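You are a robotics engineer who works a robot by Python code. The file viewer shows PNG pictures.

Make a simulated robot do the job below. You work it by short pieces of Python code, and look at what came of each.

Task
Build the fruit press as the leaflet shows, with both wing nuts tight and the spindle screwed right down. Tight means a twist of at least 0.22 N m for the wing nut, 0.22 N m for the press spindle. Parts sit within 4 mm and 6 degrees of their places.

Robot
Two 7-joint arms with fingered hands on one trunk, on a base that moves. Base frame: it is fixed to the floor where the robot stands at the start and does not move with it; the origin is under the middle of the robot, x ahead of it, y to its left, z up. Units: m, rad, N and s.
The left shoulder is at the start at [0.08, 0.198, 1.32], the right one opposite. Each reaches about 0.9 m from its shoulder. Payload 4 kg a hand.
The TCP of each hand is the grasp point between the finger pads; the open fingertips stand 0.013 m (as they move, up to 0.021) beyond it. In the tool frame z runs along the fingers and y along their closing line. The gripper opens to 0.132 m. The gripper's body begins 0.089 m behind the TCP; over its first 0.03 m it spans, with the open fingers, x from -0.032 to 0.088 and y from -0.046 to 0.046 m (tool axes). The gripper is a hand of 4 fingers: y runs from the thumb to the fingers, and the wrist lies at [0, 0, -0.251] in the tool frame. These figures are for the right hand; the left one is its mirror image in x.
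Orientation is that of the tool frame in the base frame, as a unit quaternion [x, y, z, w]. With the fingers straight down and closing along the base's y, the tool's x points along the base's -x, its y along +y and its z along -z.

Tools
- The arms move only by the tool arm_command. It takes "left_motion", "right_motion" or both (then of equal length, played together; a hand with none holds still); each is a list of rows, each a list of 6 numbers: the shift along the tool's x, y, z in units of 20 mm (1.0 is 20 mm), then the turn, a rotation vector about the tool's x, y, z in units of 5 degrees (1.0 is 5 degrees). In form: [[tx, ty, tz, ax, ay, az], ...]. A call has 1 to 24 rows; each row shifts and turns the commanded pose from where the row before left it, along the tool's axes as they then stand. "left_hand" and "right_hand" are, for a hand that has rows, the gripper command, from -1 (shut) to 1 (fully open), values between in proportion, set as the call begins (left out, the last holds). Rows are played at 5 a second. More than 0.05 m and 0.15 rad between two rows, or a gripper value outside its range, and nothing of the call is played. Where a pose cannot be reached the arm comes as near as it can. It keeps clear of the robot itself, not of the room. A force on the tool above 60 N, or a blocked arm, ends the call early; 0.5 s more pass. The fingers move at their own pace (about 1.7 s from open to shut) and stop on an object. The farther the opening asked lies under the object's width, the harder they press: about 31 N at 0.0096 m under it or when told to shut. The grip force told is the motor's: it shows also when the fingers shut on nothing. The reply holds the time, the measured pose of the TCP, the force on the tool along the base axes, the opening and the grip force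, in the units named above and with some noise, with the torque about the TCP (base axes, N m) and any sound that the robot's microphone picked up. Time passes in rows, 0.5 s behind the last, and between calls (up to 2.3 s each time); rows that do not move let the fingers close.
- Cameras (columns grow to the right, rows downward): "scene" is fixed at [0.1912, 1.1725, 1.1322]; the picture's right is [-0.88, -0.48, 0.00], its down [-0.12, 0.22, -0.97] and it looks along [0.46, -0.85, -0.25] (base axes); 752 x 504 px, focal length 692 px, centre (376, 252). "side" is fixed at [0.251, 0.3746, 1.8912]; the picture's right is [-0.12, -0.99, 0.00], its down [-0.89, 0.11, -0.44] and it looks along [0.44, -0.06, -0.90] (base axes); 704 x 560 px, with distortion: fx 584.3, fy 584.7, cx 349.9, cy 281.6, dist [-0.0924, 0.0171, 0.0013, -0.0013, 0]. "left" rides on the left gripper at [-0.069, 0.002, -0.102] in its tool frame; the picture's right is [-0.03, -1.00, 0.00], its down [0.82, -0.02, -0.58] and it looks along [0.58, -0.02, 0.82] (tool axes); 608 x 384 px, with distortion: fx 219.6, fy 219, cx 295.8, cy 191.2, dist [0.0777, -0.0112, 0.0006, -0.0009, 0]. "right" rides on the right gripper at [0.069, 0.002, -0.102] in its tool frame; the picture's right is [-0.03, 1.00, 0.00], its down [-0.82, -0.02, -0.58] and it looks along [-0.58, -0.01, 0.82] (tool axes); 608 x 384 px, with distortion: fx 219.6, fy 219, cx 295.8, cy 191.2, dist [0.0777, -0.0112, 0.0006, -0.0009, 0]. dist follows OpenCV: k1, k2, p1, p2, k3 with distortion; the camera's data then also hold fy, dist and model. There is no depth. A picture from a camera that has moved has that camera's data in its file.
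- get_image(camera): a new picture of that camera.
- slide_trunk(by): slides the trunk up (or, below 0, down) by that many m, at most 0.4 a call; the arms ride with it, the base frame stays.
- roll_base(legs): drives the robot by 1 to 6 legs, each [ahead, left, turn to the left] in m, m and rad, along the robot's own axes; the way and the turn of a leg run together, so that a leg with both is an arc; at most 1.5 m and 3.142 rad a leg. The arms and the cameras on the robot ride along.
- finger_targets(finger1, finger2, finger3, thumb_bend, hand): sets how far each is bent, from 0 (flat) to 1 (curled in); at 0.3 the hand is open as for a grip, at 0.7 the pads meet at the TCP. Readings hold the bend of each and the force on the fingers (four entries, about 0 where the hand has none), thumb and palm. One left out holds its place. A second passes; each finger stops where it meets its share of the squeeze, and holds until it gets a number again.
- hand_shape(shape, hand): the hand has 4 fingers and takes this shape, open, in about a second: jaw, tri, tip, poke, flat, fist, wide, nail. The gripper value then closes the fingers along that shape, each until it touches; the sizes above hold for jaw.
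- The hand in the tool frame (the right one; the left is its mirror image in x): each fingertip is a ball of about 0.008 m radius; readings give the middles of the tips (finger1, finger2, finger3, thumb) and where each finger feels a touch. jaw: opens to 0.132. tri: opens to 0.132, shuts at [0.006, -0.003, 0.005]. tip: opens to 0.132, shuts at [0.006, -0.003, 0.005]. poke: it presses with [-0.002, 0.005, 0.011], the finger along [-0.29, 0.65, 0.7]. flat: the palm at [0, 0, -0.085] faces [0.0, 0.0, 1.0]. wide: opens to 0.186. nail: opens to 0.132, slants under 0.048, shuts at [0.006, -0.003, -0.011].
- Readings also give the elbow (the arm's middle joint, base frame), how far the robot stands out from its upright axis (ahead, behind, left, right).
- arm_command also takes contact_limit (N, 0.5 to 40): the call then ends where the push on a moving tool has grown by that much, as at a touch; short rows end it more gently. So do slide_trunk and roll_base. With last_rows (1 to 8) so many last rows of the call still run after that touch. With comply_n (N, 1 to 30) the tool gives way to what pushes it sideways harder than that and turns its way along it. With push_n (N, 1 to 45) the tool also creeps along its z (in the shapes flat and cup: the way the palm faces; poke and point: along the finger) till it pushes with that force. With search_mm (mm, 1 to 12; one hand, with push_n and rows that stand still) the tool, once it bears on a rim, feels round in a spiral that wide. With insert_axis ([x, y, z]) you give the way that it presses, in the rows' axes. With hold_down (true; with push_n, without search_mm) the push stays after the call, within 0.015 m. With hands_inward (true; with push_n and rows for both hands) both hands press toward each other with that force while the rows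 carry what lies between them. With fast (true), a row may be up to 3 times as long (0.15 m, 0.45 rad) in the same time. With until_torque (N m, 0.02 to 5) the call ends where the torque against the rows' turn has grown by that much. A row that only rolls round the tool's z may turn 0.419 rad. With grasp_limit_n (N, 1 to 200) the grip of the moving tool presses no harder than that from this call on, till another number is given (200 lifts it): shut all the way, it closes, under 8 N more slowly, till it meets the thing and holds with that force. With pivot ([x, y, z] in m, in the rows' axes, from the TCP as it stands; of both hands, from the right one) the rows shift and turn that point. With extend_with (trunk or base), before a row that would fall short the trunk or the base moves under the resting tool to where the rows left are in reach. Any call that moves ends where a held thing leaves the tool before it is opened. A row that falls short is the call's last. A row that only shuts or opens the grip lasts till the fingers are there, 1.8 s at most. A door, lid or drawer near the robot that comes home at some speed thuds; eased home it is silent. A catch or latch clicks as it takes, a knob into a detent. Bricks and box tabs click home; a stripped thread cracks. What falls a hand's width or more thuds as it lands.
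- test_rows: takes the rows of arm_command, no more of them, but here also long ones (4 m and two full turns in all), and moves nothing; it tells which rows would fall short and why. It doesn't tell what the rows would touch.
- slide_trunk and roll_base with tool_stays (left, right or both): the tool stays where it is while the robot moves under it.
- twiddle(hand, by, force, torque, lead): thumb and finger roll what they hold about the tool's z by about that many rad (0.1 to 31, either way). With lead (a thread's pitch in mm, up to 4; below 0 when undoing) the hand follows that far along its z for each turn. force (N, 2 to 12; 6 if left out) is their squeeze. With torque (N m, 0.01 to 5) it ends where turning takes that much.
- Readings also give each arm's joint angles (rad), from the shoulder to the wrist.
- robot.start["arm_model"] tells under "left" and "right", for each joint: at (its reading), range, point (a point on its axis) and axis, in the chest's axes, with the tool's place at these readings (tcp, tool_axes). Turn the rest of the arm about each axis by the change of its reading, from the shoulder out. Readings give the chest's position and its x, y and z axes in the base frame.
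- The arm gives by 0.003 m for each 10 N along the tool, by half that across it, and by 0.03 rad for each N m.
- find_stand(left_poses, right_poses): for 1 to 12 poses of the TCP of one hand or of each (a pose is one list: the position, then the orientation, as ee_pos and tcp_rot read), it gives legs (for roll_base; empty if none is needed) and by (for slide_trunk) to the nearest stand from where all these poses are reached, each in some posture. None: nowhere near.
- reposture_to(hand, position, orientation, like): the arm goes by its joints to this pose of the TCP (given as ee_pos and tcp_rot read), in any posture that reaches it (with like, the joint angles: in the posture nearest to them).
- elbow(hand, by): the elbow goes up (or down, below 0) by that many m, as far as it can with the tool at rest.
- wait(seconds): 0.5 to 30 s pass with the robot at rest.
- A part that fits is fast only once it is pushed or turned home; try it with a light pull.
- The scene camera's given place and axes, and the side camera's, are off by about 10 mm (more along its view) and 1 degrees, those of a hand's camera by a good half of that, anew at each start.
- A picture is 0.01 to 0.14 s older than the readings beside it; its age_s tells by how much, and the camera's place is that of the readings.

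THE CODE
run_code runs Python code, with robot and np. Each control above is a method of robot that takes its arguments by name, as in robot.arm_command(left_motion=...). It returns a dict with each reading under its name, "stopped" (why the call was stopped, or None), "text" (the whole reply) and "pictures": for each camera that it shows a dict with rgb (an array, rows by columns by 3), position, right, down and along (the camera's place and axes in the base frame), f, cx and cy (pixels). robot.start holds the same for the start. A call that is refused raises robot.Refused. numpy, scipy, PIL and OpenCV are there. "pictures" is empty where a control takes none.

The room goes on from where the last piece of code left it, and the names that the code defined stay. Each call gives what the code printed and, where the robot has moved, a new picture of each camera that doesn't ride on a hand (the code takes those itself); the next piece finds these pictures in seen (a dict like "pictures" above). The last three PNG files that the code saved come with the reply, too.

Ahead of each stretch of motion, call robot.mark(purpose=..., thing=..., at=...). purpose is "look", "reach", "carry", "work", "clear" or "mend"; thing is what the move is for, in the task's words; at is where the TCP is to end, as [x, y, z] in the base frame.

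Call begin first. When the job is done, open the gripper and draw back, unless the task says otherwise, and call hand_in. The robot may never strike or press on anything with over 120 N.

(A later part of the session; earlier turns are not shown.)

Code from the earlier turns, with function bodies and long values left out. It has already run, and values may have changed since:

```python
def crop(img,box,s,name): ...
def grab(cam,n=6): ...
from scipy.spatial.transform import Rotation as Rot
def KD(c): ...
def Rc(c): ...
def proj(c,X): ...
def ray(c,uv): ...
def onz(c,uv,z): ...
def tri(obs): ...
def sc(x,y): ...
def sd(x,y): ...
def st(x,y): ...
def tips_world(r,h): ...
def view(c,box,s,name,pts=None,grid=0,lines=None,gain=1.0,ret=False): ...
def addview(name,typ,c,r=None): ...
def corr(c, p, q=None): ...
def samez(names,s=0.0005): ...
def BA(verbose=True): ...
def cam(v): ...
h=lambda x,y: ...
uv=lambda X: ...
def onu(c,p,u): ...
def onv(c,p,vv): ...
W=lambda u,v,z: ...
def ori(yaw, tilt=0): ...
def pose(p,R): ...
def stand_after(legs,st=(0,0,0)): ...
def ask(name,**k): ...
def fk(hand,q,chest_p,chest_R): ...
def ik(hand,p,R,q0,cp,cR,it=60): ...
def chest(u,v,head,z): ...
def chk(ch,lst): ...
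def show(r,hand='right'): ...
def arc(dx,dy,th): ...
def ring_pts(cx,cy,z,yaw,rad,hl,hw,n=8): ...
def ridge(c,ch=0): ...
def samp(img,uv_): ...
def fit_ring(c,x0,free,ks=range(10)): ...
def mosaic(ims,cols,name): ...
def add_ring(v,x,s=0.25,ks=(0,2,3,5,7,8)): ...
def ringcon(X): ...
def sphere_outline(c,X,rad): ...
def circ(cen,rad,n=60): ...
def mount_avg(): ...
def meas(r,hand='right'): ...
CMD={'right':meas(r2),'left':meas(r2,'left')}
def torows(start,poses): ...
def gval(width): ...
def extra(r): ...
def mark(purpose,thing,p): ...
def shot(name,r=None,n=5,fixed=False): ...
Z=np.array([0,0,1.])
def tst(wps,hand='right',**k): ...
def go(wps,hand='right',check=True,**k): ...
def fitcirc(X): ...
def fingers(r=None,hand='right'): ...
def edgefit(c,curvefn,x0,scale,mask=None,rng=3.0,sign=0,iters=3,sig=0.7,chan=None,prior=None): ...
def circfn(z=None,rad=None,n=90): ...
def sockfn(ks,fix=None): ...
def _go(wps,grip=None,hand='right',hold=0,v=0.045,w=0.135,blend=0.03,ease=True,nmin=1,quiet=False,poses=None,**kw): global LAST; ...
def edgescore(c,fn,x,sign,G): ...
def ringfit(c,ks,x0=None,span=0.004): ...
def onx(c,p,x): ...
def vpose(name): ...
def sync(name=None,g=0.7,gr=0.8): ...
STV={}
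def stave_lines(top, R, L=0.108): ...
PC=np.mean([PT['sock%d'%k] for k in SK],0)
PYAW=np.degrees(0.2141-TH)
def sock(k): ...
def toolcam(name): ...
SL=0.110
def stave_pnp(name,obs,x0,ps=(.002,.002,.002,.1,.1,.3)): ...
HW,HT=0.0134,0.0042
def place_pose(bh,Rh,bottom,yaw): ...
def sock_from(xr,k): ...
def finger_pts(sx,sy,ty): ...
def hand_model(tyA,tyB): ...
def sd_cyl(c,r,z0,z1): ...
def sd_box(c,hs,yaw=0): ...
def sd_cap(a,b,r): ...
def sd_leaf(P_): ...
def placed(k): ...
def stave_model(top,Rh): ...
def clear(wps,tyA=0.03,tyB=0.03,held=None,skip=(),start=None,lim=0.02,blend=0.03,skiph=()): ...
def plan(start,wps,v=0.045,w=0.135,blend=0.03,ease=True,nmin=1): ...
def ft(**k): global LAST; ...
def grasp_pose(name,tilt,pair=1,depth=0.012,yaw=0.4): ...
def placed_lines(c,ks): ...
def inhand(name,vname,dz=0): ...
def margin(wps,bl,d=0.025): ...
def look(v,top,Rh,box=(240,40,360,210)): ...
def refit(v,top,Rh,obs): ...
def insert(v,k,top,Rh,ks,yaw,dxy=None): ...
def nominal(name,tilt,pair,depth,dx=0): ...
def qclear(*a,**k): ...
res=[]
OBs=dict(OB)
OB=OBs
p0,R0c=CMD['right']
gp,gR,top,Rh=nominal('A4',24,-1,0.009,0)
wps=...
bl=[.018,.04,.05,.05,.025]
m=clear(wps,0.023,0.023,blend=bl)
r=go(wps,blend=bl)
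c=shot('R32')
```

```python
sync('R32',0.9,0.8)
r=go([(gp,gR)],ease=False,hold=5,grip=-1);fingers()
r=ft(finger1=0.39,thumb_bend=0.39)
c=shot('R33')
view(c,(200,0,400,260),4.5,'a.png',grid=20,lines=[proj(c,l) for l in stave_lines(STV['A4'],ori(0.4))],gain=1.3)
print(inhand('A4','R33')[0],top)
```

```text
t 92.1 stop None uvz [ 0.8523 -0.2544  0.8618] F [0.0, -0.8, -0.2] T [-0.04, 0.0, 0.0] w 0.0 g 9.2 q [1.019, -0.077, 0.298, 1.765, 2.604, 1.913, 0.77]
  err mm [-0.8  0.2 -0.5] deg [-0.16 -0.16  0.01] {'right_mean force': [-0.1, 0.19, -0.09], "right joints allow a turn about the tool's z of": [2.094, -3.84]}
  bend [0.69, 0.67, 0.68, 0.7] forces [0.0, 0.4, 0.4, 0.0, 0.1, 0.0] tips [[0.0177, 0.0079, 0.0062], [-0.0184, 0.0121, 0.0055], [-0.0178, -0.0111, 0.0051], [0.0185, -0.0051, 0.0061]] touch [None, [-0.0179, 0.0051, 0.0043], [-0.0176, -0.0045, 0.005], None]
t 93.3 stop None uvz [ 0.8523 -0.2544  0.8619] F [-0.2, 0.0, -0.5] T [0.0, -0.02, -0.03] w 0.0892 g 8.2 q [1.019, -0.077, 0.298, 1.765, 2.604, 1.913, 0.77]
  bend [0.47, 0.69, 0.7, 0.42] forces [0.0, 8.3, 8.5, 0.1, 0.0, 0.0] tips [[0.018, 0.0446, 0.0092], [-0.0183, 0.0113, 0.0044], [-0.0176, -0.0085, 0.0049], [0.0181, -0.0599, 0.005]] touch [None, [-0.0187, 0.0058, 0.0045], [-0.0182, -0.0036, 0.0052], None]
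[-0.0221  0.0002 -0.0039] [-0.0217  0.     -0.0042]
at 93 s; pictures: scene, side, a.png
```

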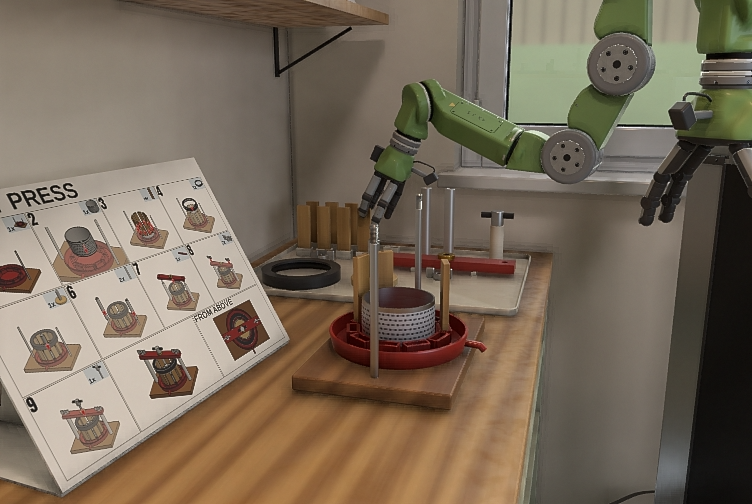

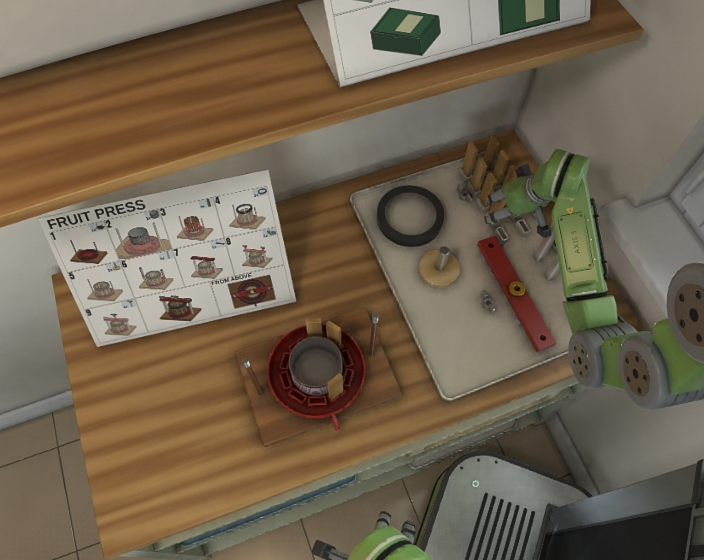

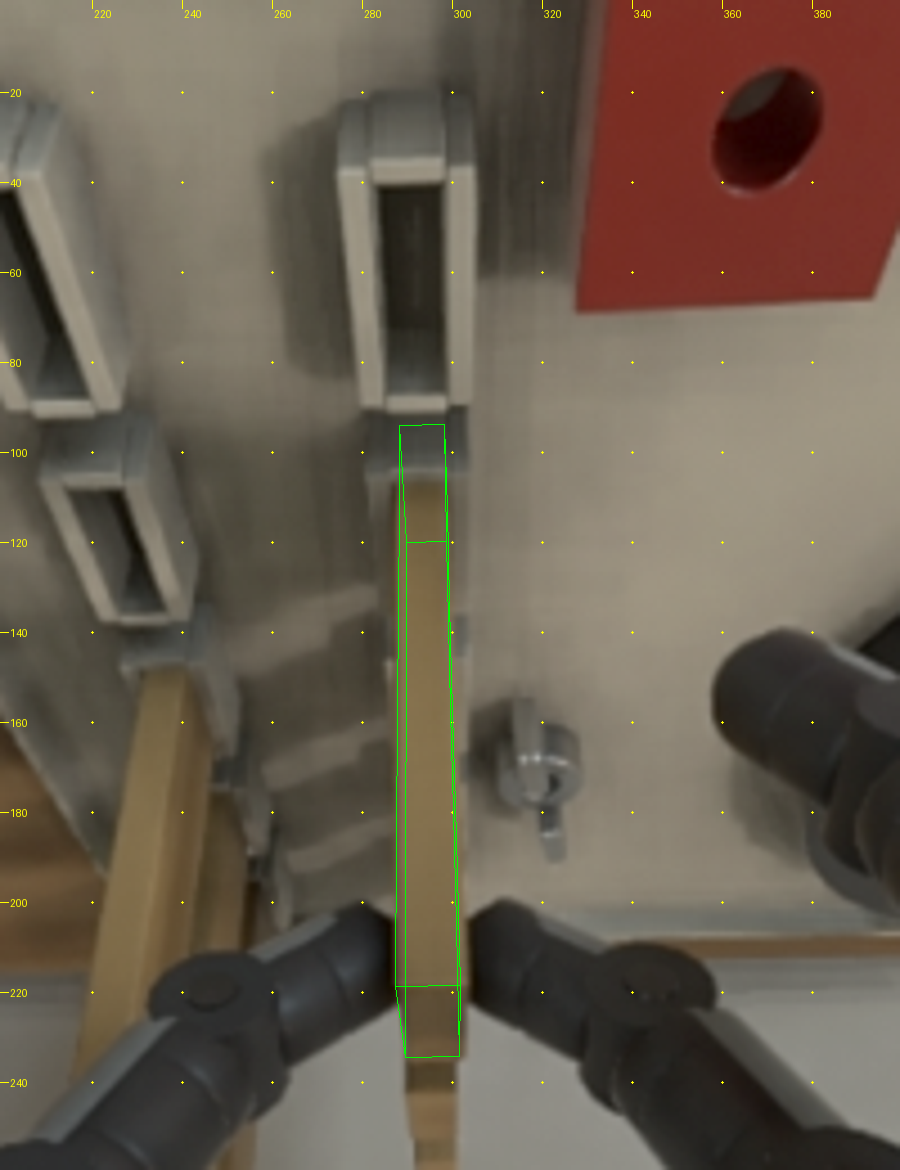

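```python
def inhand(name,vname):
    p,R=vpose(vname);Rs=ori(0.4)
    if (R.T@Rs)[1,1]<0: Rs=ori(180.4)
    return R.T@(STV[name]-p),R.T@Rs
top,Rh=inhand('A4','R33');top[1]=0.0008;bh=top+Rh[:,2]*SL
sync('R33',0.7,0.7);p0,R0c=CMD['right'];OB.pop('A4')
tp,tR=place_pose(bh,Rh,np.r_[sock(5)[:2],0.85],PYAW)
B=[(p0+0.045*Z,R0c),(W(0.815,-0.17,0.96),R0c),(W(0.765,0.0,1.01),tR),(W(0.73,0.185,1.02),tR),(np.r_[tp[:2],1.015],tR),(tp,tR)]
bl=[.022,.05,.05,.04,.03];m=clear(B,0.06,0.010,held=stave_model(top,Rh),blend=bl,skiph=('hA4','table'));t2=margin(B,bl);print(t2,tst(B+[(tp-0.065*Z,tR)]))
```

```text
clearance mm: [(np.float64(7.6), 'rodR', 'fingerB-1', np.float64(1.0)), (np.float64(10.6), 'basket', 'held', np.float64(1.0)), (np.float64(11.2), 's6', 'held', np.float64(0.93)), (np.float64(13.8), 'hA3', 'held', np.float64(0.0)), (np.float64(18.2), 'A3', 'held', np.float64(0.0))]
None None
at 93 s; pictures: scene, side
```

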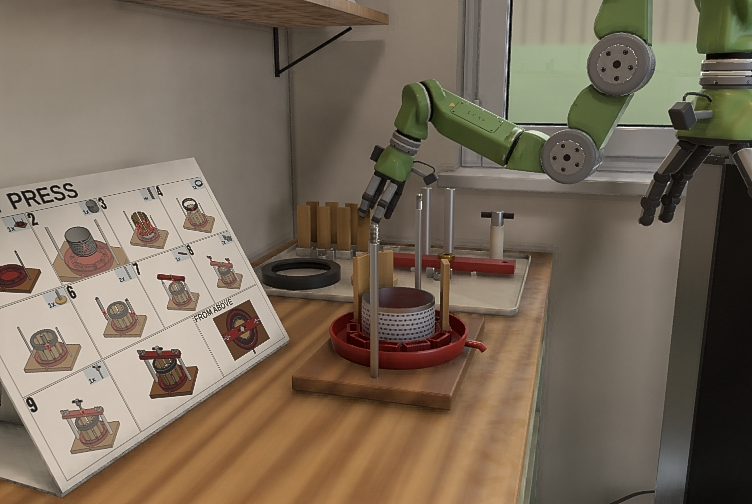

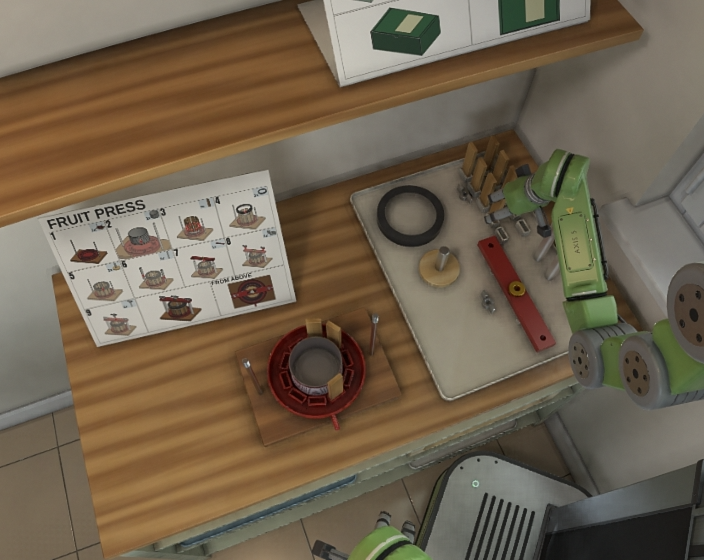

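```python
B[-1]=(tp+0.01*Z,tR)
mark('carry','stave',tp-0.062*Z)
r=go(B,blend=bl,v=0.04);fingers()
c=shot('R34',fixed=True)
look('R34',top,Rh,box=(240,40,360,250))
view(c,(100,0,500,260),3.6,'b.png',gain=1.2)
```

```text
t 98.1 stop None uvz [0.6532 0.1726 0.957 ] F [-0.9, 0.2, -1.1] T [0.0, 0.02, -0.01] w 0.0902 g 8.3 q [-0.354, 0.033, 0.51, 1.672, 1.55, 2.705, 1.379]
  err mm [ 0.2  0.8 -0.4] deg [-0.26  0.03  0.01] {"right joints allow a turn about the tool's z of": [1.745, -4.887]}
  bend [0.47, 0.69, 0.7, 0.41] forces [0.0, 8.6, 8.5, 0.1, 0.0, 0.0] tips [[0.0182, 0.0451, 0.0091], [-0.0183, 0.0113, 0.0044], [-0.0182, -0.0098, 0.004], [0.0181, -0.0599, 0.005]] touch [None, [-0.0182, 0.0047, 0.0035], [-0.018, -0.0041, 0.0045], None]
at 98 s; pictures: scene, side, a.png, b.png
```

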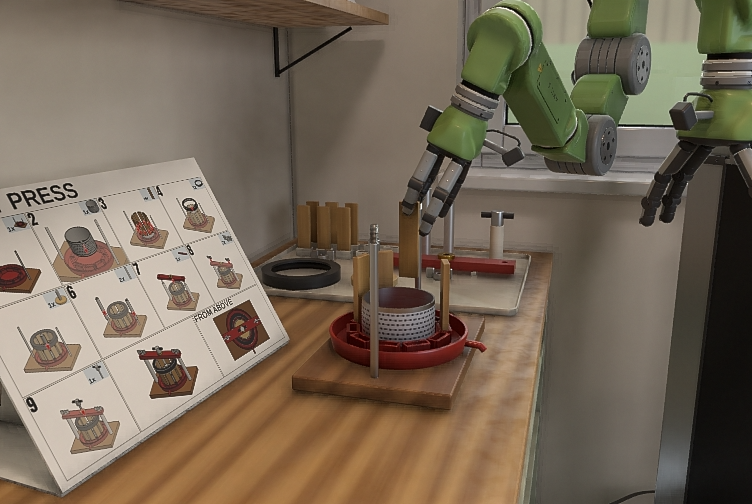

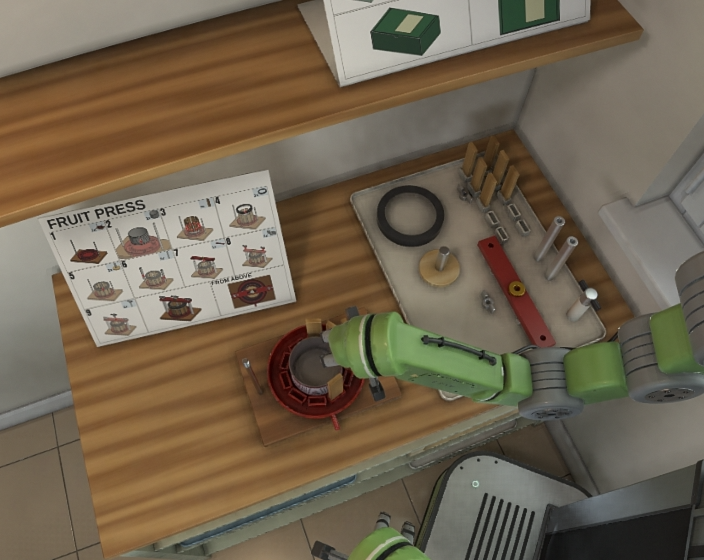

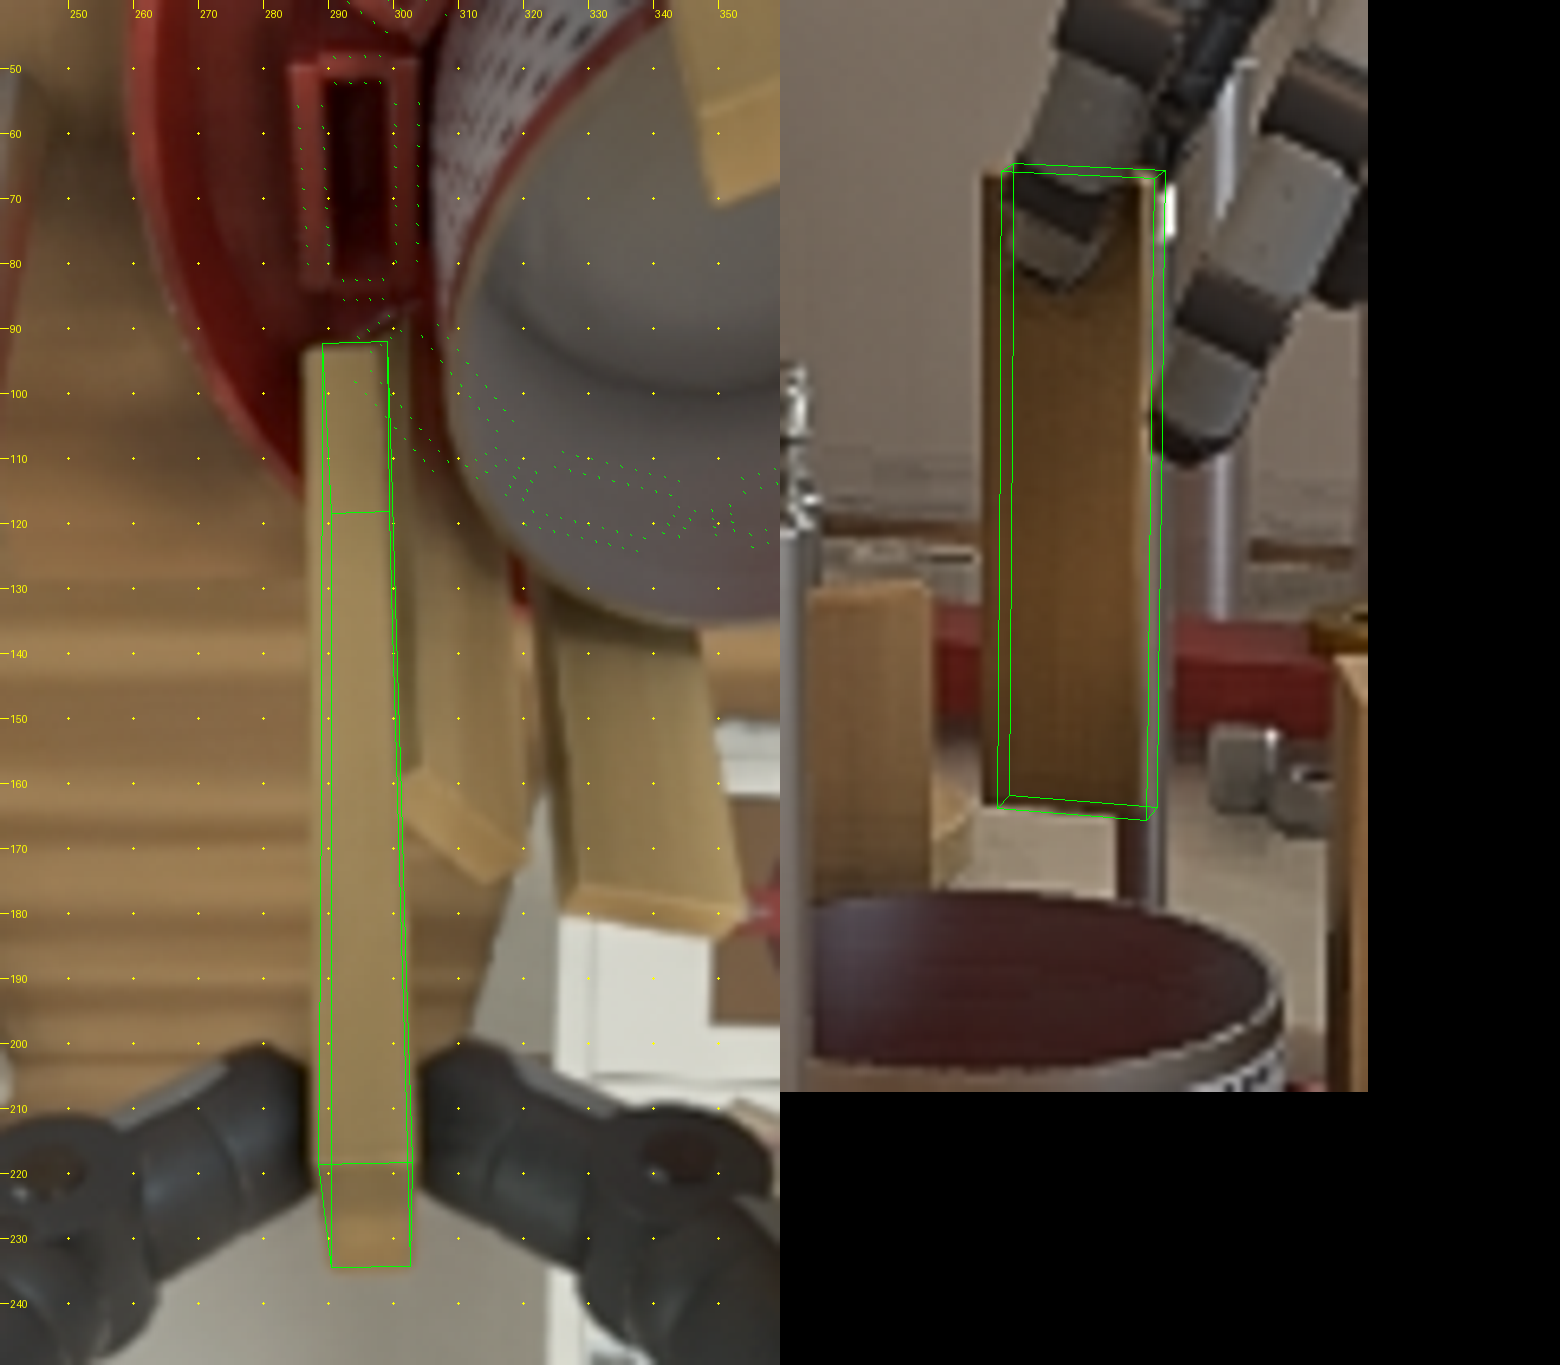

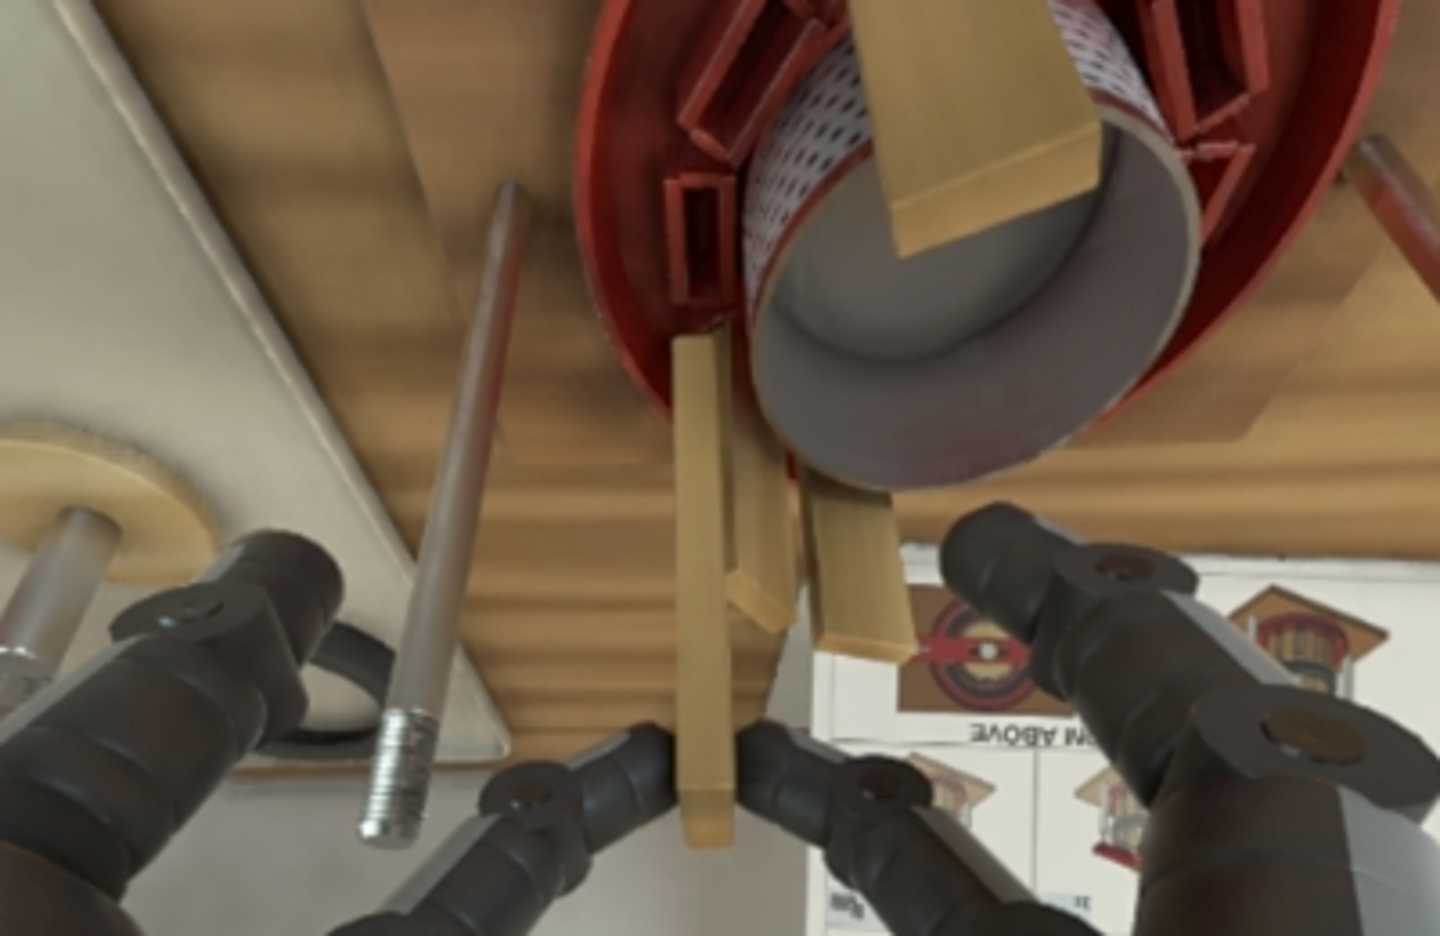

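```python
SL=0.109;HT=0.0044
obs=[((HW,-HT,0),(287.5,218.7)),((HW,HT,0),(303.3,218.5)),((-HW,-HT,0),(290,235)),((-HW,HT,0),(303,235)),((HW,-HT,SL),(286.7,93.3)),((HW,HT,SL),(297.8,93.0))]
def refit(v,top,Rh,obs,ps=(.001,.002,.001,.06,.02,.03)):
    x0=np.r_[top,Rot.from_matrix(Rh).as_rotvec()]
    x,e=stave_pnp(v,obs,x0,ps=ps);print('in hand',x[:3],np.degrees(x[3:]),'was',x0[:3],np.degrees(x0[3:]),'res',np.abs(e).max().round(1))
    return x[:3],Rot.from_rotvec(x[3:]).as_matrix()
top,Rh=refit('R34',top,Rh,obs)
xr,e,m=ringfit(cam('R34'),(4,5,1),x0=[PC[0],PC[1],PC[2],0.2141],span=0.003);print(uv(xr[:3]),xr[3],m,len(e),uv(sock_from(xr,5)-sock(5)))
bh=top+Rh[:,2]*SL;t2,R1=place_pose(bh,Rh,np.r_[sock(5)[:2],0.788],PYAW)
clear([(t2,R1)],0.045,0.011,start=(t2+0.06*Z,R1))
```

```text
in hand [-0.0223  0.0007 -0.004 ] [ 0.5112 24.0377 -0.3122] was [-0.0221  0.0008 -0.0039] [-0.1324 24.1459  0.0019] res 0.4
[0.6713 0.234  0.8061] 0.22070686956412797 0.3745937293407411 126 [-0.0006 -0.0007 -0.0001]
clearance mm: [(np.float64(1.8), 's3', 'fingerA+1', np.float64(1.0)), (np.float64(5.0), 'rodR', 'fingerB-1', np.float64(0.2)), (np.float64(15.6), 's6', 'fingerB+1', np.float64(0.87)), (np.float64(17.8), 'basket', 'fingerA+1', np.float64(1.0))]
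at 98 s; pictures: none, as the robot has not moved
```

```python
z=insert('R34',5,top,Rh,None,PYAW,dxy=(-0.0005,-0.0006))
c=shot('R35',fixed=True);look('R35',top,Rh,box=(240,40,360,250))
view(c,(100,0,500,300),3.6,'b.png',gain=1.2)
```

```text
offset [ -0.962    1.6159 -54.584 ]
t 102.0 stop stopped in row 16 (right hand): the force on the tool changed by as much as was asked; the commanded pose now lies on the row's line, as far along as the tool got uvz [0.6529 0.173  0.8854] F [0.9, 0.0, 0.9] T [0.03, -0.01, 0.03] w 0.0902 g 9.4 q [-0.356, 0.075, 0.237, 1.73, 1.869, 2.346, 1.747]
  err mm [ 0.5  1.4 -0. ] deg [-0.1   0.19  0.23] {"right joints allow a turn about the tool's z of": [1.222, -5.061]}
  bend [0.47, 0.69, 0.7, 0.41] forces [0.1, 9.2, 9.4, 0.0, 0.0, 0.0] tips [[0.0182, 0.0451, 0.0091], [-0.0172, 0.0109, 0.0041], [-0.0182, -0.0098, 0.004], [0.0181, -0.0599, 0.005]] touch [None, [-0.018, 0.0053, 0.0039], [-0.0179, -0.0044, 0.0041], None]
foot z 0.7891
at 102 s; pictures: scene, side, a.png, b.png
```

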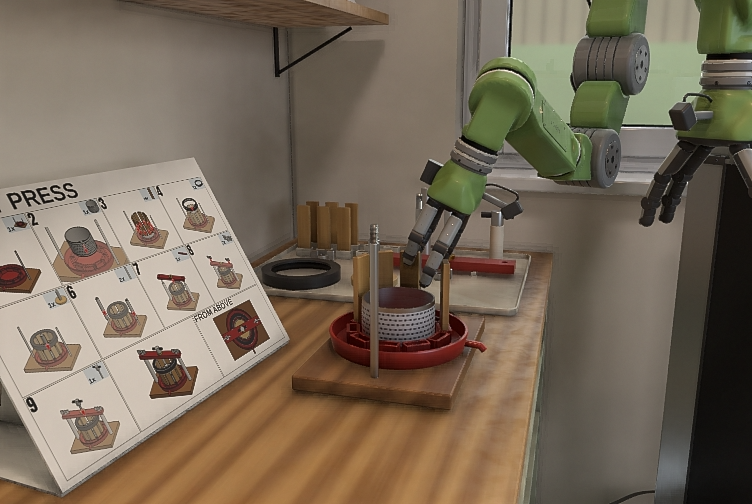

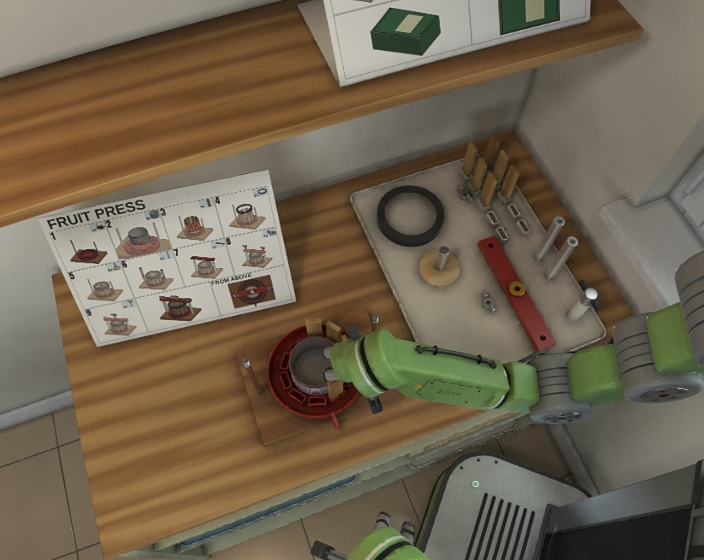

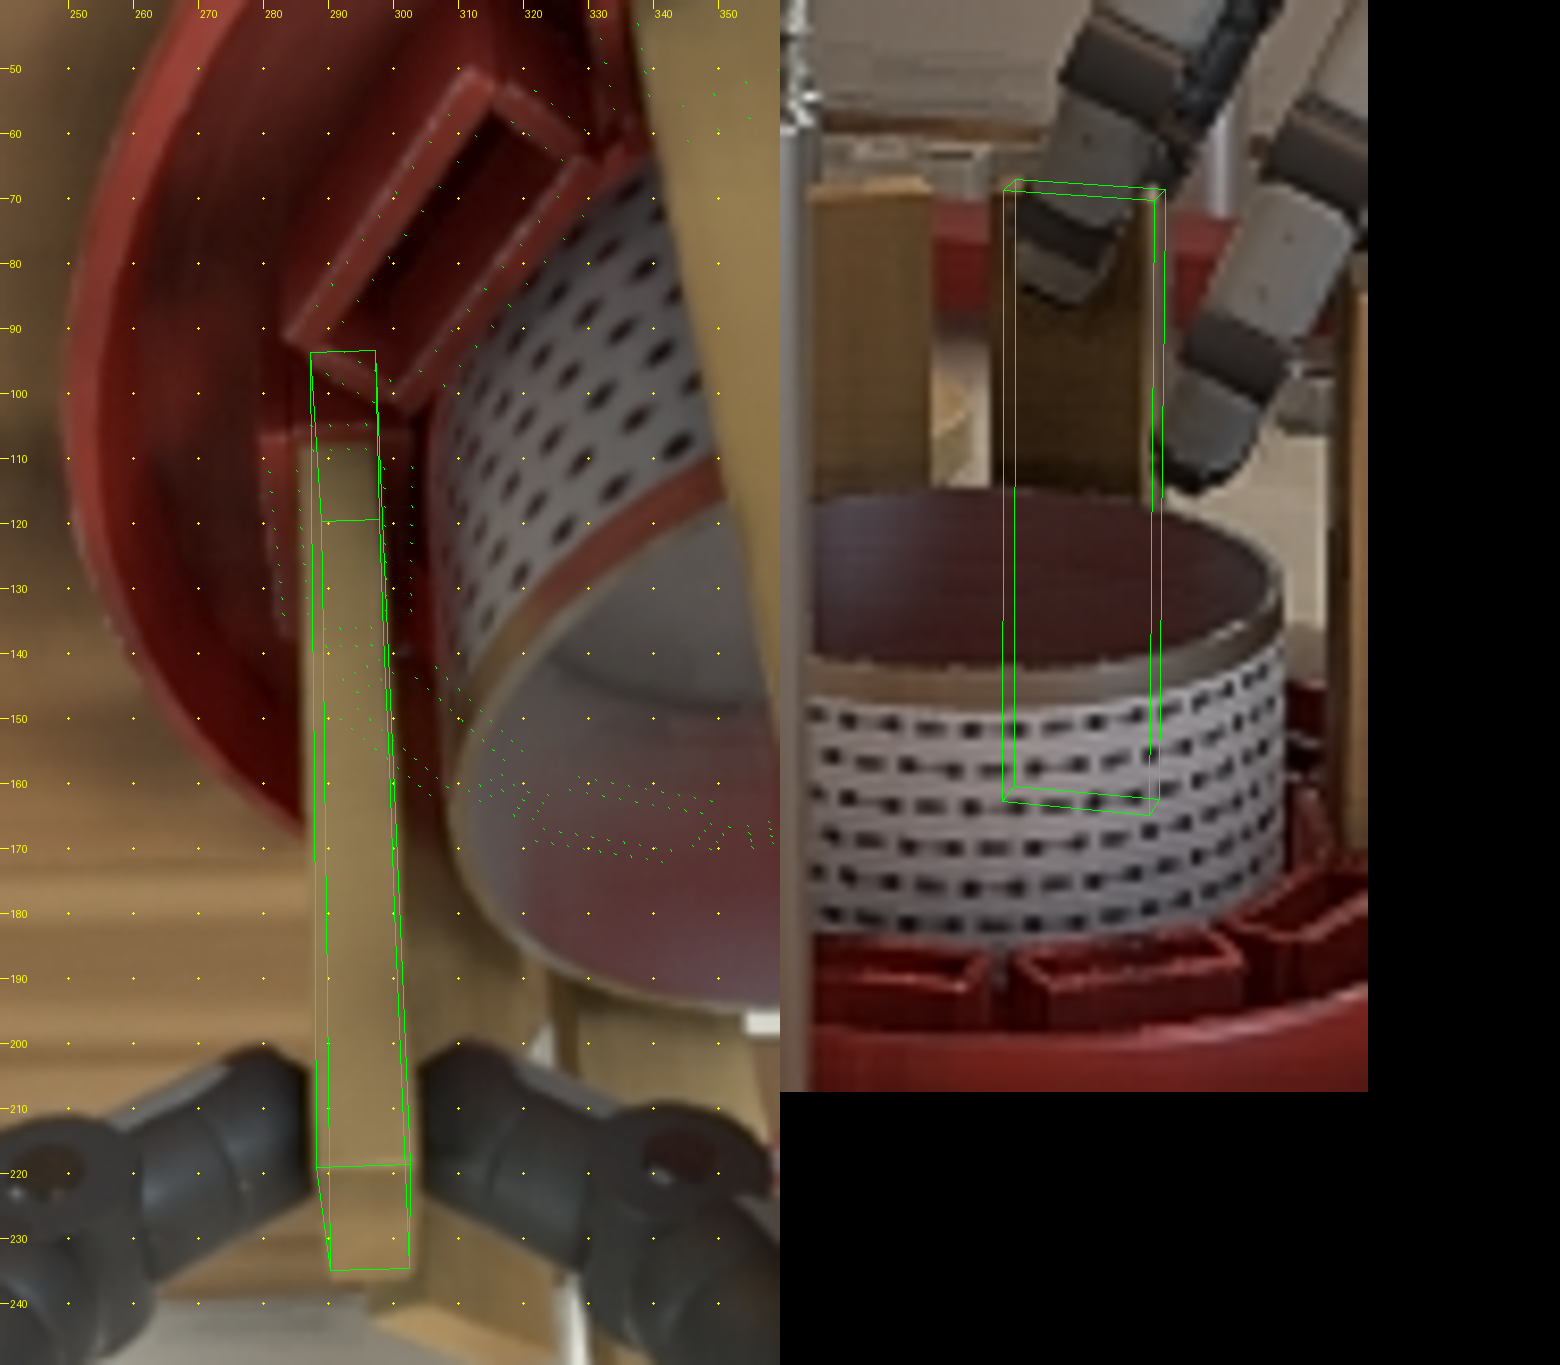

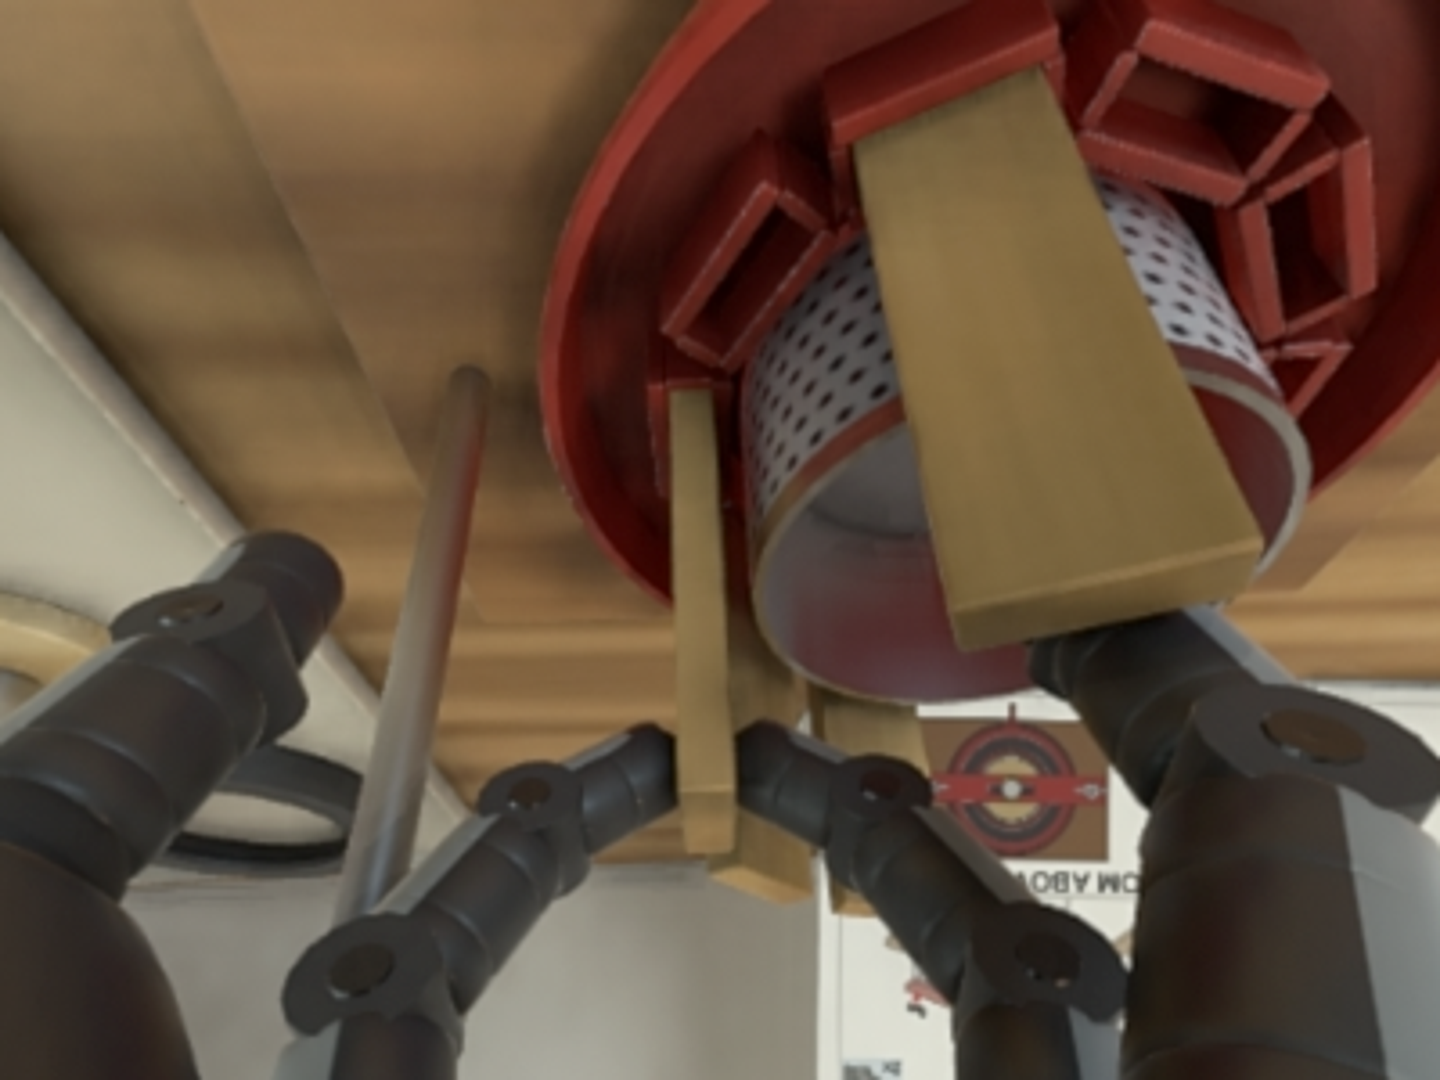

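```python
placed(5);sync('R35',0.5,0.7);p0,R0c=CMD['right']
mark('clear','stave',p0+0.04*Z)
r=ft(finger2=0.645,finger3=0.645)
assert max(r['right_finger forces'])<1
r=go([(p0+0.04*Z,R0c)],v=0.025)
p0,R0c=CMD['right']
gp,gR,top,Rh=nominal('A3',29,-1,0.010,-0.001)
wps=[(p0+0.08*Z,R0c),(W(0.74,0.1,1.01),R0c),(W(0.825,-0.1,0.96),gR),(gp+W(-0.004,0,0.05),gR),(gp,gR)]
bl=[.025,.05,.05,.025]
m=clear(wps,0.023,0.023,blend=bl);print(margin(wps,bl))
```

```text
t 103.0 stop None uvz [0.6525 0.1728 0.8856] F [-0.3, -0.4, 1.2] T [0.0, -0.02, 0.01] w 0.1047 g 0.0 q [-0.356, 0.075, 0.237, 1.73, 1.869, 2.346, 1.747]
  bend [0.39, 0.64, 0.64, 0.41] forces [0.0, 0.0, 0.1, 0.0, 0.0, 0.0] tips [[0.0185, 0.0591, 0.0056], [-0.0178, 0.0185, 0.0061], [-0.0181, -0.0178, 0.0047], [0.0181, -0.0599, 0.005]] touch None
t 104.4 stop None uvz [0.6523 0.1733 0.9238] F [0.9, -0.3, -0.6] T [0.03, 0.01, 0.0] w 0.1048 g 0.2 q [-0.354, 0.059, 0.356, 1.733, 1.716, 2.538, 1.559]
  err mm [ 0.3  1.  -1.5] deg [0.08 0.05 0.16] {"right joints allow a turn about the tool's z of": [1.396, -5.061]}
clearance mm: [(np.float64(2.7), 'rodR', 'fingerB-1', np.float64(0.0)), (np.float64(6.5), 'B3', 'fingerB-1', np.float64(1.0)), (np.float64(9.8), 'A3', 'fingerB-1', np.float64(0.99)), (np.float64(16.6), 's3', 'fingerA+1', np.float64(0.0))]
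None
at 104 s; pictures: scene, side
```

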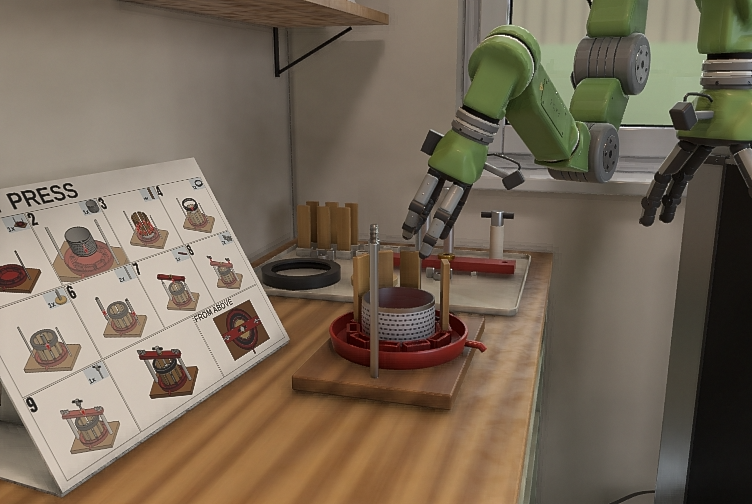

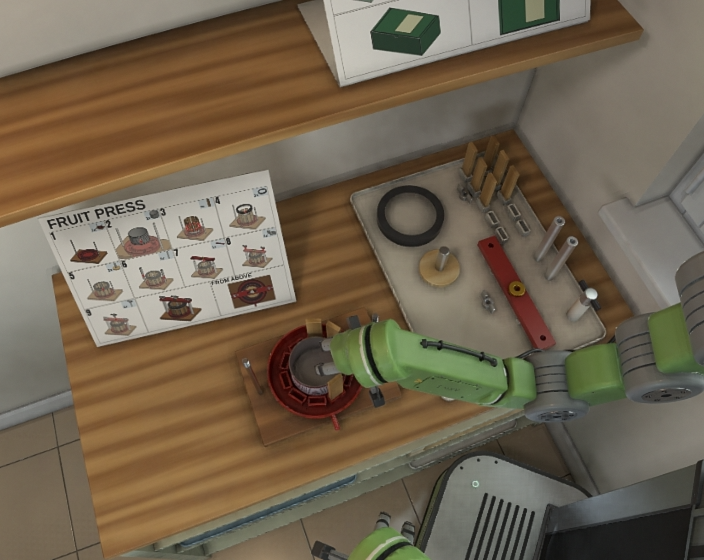

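```python
w1=[(p0+W(-0.003,0.008,0.08),R0c),(W(0.74,0.1,1.01),R0c),(W(0.825,-0.1,0.97),gR),(gp+W(-0.015,0.012,0.07),gR)]
bl=[.025,.05,.05]
m=clear(w1,0.06,0.018,blend=bl);assert m>2
mark('reach','stave',gp)
r=go(w1,blend=bl)
c=shot('R36');sync('R36',0.8,0.8)
w2=[(gp+0.035*Z,gR),(gp,gR)]
r=go(w2,v=0.013,blend=0.015,grip=gval(0.030));fingers()
c=shot('R37')
view(c,(200,0,400,260),4.5,'a.png',grid=20,lines=[proj(c,l) for l in stave_lines(STV['A3'],ori(0.4))],gain=1.3)
print(inhand('A3','R37')[0],top)
```

```text
clearance mm: [(np.float64(4.0), 'rodR', 'fingerB-1', np.float64(0.0))]
t 108.6 stop None uvz [ 0.8822 -0.2411  0.9272] F [-0.2, -0.6, 0.3] T [0.02, 0.04, 0.0] w 0.1048 g 0.0 q [0.983, 0.021, 0.283, 1.859, 2.539, 2.04, 0.752]
  err mm [-0.1  1.2 -2.6] deg [ 0.15  0.07 -0.15] {"right joints allow a turn about the tool's z of": [2.269, -3.84]}
t 110.8 stop None uvz [ 0.8961 -0.2553  0.8583] F [0.0, 0.2, 0.1] T [0.01, 0.04, 0.0] w 0.0302 g 0.2 q [1.011, 0.056, 0.161, 1.728, 2.702, 1.74, 0.859]
  err mm [-1.2 -1.  -1.5] deg [ 0.12  0.07 -0.04] {"right joints allow a turn about the tool's z of": [2.094, -3.84]}
  bend [0.61, 0.61, 0.61, 0.61] forces [0.0, 0.0, 0.1, 0.0, 0.0, 0.0] tips [[0.018, 0.0231, 0.005], [-0.0178, 0.0237, 0.0053], [-0.0186, -0.023, 0.0051], [0.0167, -0.0231, 0.0056]] touch None
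[-0.0251  0.0012 -0.0038] [-0.0237 -0.     -0.0043]
at 111 s; pictures: scene, side, a.png
```

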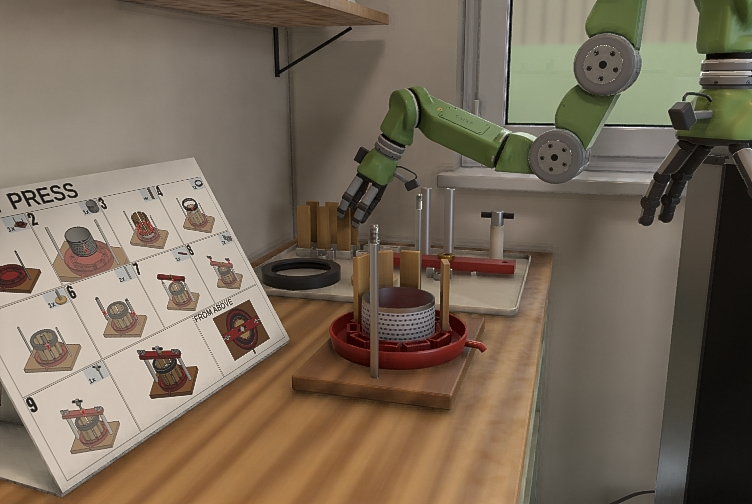

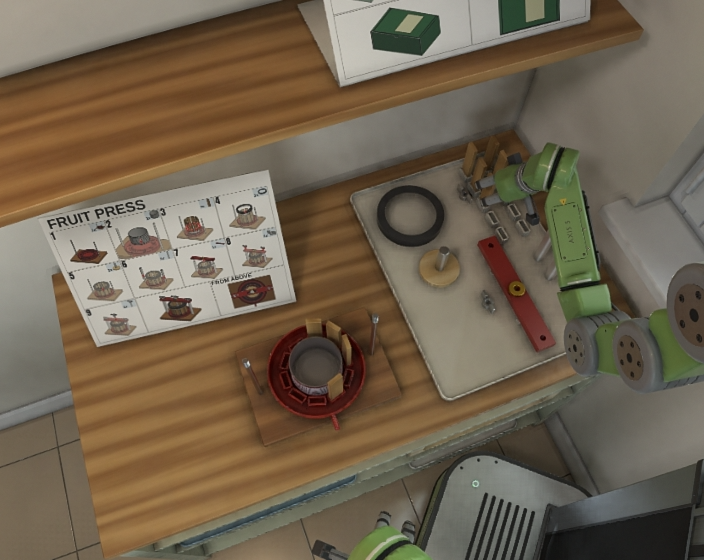

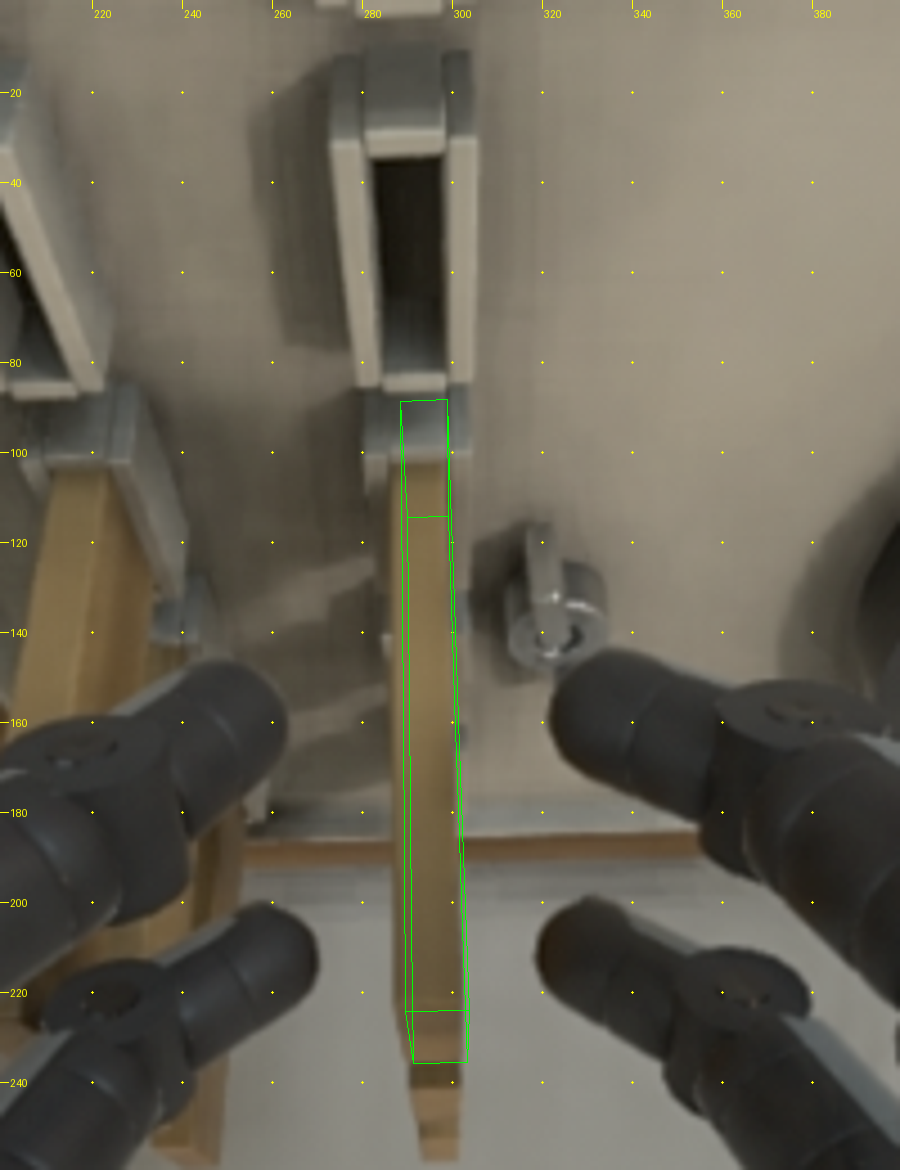

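```python
r=go([],hold=1,grip=-1);fingers()
c=shot('R38')
def ymid(r,pair):
    t=np.array(r['right_fingertips']);return (t[0,1]+t[3,1])/2 if pair==1 else (t[1,1]+t[2,1])/2
top,Rh=inhand('A3','R38');top[1]=ymid(r,-1);bh=top+Rh[:,2]*SL
sync('R38',0.7,0.7);p0,R0c=CMD['right'];OB.pop('A3')
tp,tR=place_pose(bh,Rh,np.r_[sock(0)[:2],0.86],PYAW)
clear([(tp-0.072*Z,tR)],0.019,0.019,start=(tp,tR))
B=[(p0+0.045*Z,R0c),(W(0.85,-0.17,0.955),R0c),(W(0.785,0.0,1.01),tR),(W(0.72,0.2,1.025),tR),(np.r_[tp[:2],1.02],tR),(tp,tR)]
bl=[.022,.05,.05,.04,.03];m=clear(B,0.006,0.010,held=stave_model(top,Rh),blend=bl,skiph=('hA3','table'));t2=margin(B,bl);t3=tst(B+[(tp-0.075*Z,tR)]);print(t2,t3)
assert m>5 and t2 is None and t3 is None
mark('carry','stave',tp-0.072*Z)
r=go(B,blend=bl,v=0.042);fingers()
c=shot('R39',fixed=True)
look('R39',top,Rh,box=(230,20,350,250))
```

```text
t 112.5 stop None uvz [ 0.8962 -0.2553  0.8582] F [0.1, -0.4, -0.3] T [0.03, 0.01, 0.01] w 0.0021 g 24.0 q [1.011, 0.056, 0.161, 1.728, 2.702, 1.74, 0.859]
  err mm [-1.1 -1.  -1.6] deg [ 0.12  0.07 -0.04] {'right_mean force': [-0.28, -0.01, 0.02], "right joints allow a turn about the tool's z of": [2.094, -3.84]}
  bend [0.72, 0.69, 0.7, 0.72] forces [0.0, 19.8, 19.7, 0.0, 0.0, 0.0] tips [[0.018, 0.0055, 0.0038], [-0.018, 0.0109, 0.0038], [-0.0177, -0.0075, 0.004], [0.017, -0.0048, 0.0037]] touch [None, [-0.0185, 0.0061, 0.0042], [-0.0185, -0.0026, 0.0043], None]
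clearance mm: [(np.float64(7.2), 'rodL', 'fingerB+1', np.float64(0.17)), (np.float64(11.2), 's3', 'fingerA-1', np.float64(1.0)), (np.float64(13.6), 'basket', 'fingerA-1', np.float64(1.0))]
clearance mm: [(np.float64(11.4), 'B3', 'fingerB-1', np.float64(0.0)), (np.float64(12.2), 'rodL', 'fingerB+1', np.float64(1.0)), (np.float64(13.3), 'hA4', 'held', np.float64(0.01)), (np.float64(13.5), 'hA2', 'held', np.float64(0.0)), (np.float64(17.2), 'basket', 'held', np.float64(1.0)), (np.float64(18.0), 'A2', 'held', np.float64(0.0))]
None None
t 117.8 stop None uvz [0.6526 0.2959 0.9525] F [0.9, -0.7, -0.4] T [-0.02, 0.0, 0.01] w 0.0024 g 24.3 q [-0.483, 0.478, 0.192, 1.374, 1.738, 2.377, 1.799]
  err mm [-0.4  0.6 -1. ] deg [-0.28  0.18  0.13] {"right joints allow a turn about the tool's z of": [1.222, -5.061]}
  bend [0.72, 0.69, 0.7, 0.71] forces [0.1, 21.0, 21.0, 0.0, 0.0, 0.0] tips [[0.018, 0.0055, 0.0038], [-0.018, 0.0109, 0.0038], [-0.0177, -0.0075, 0.004], [0.0179, -0.0046, 0.0026]] touch [None, [-0.0177, 0.006, 0.0046], [-0.0184, -0.0036, 0.0047], None]
at 118 s; pictures: scene, side, a.png
```

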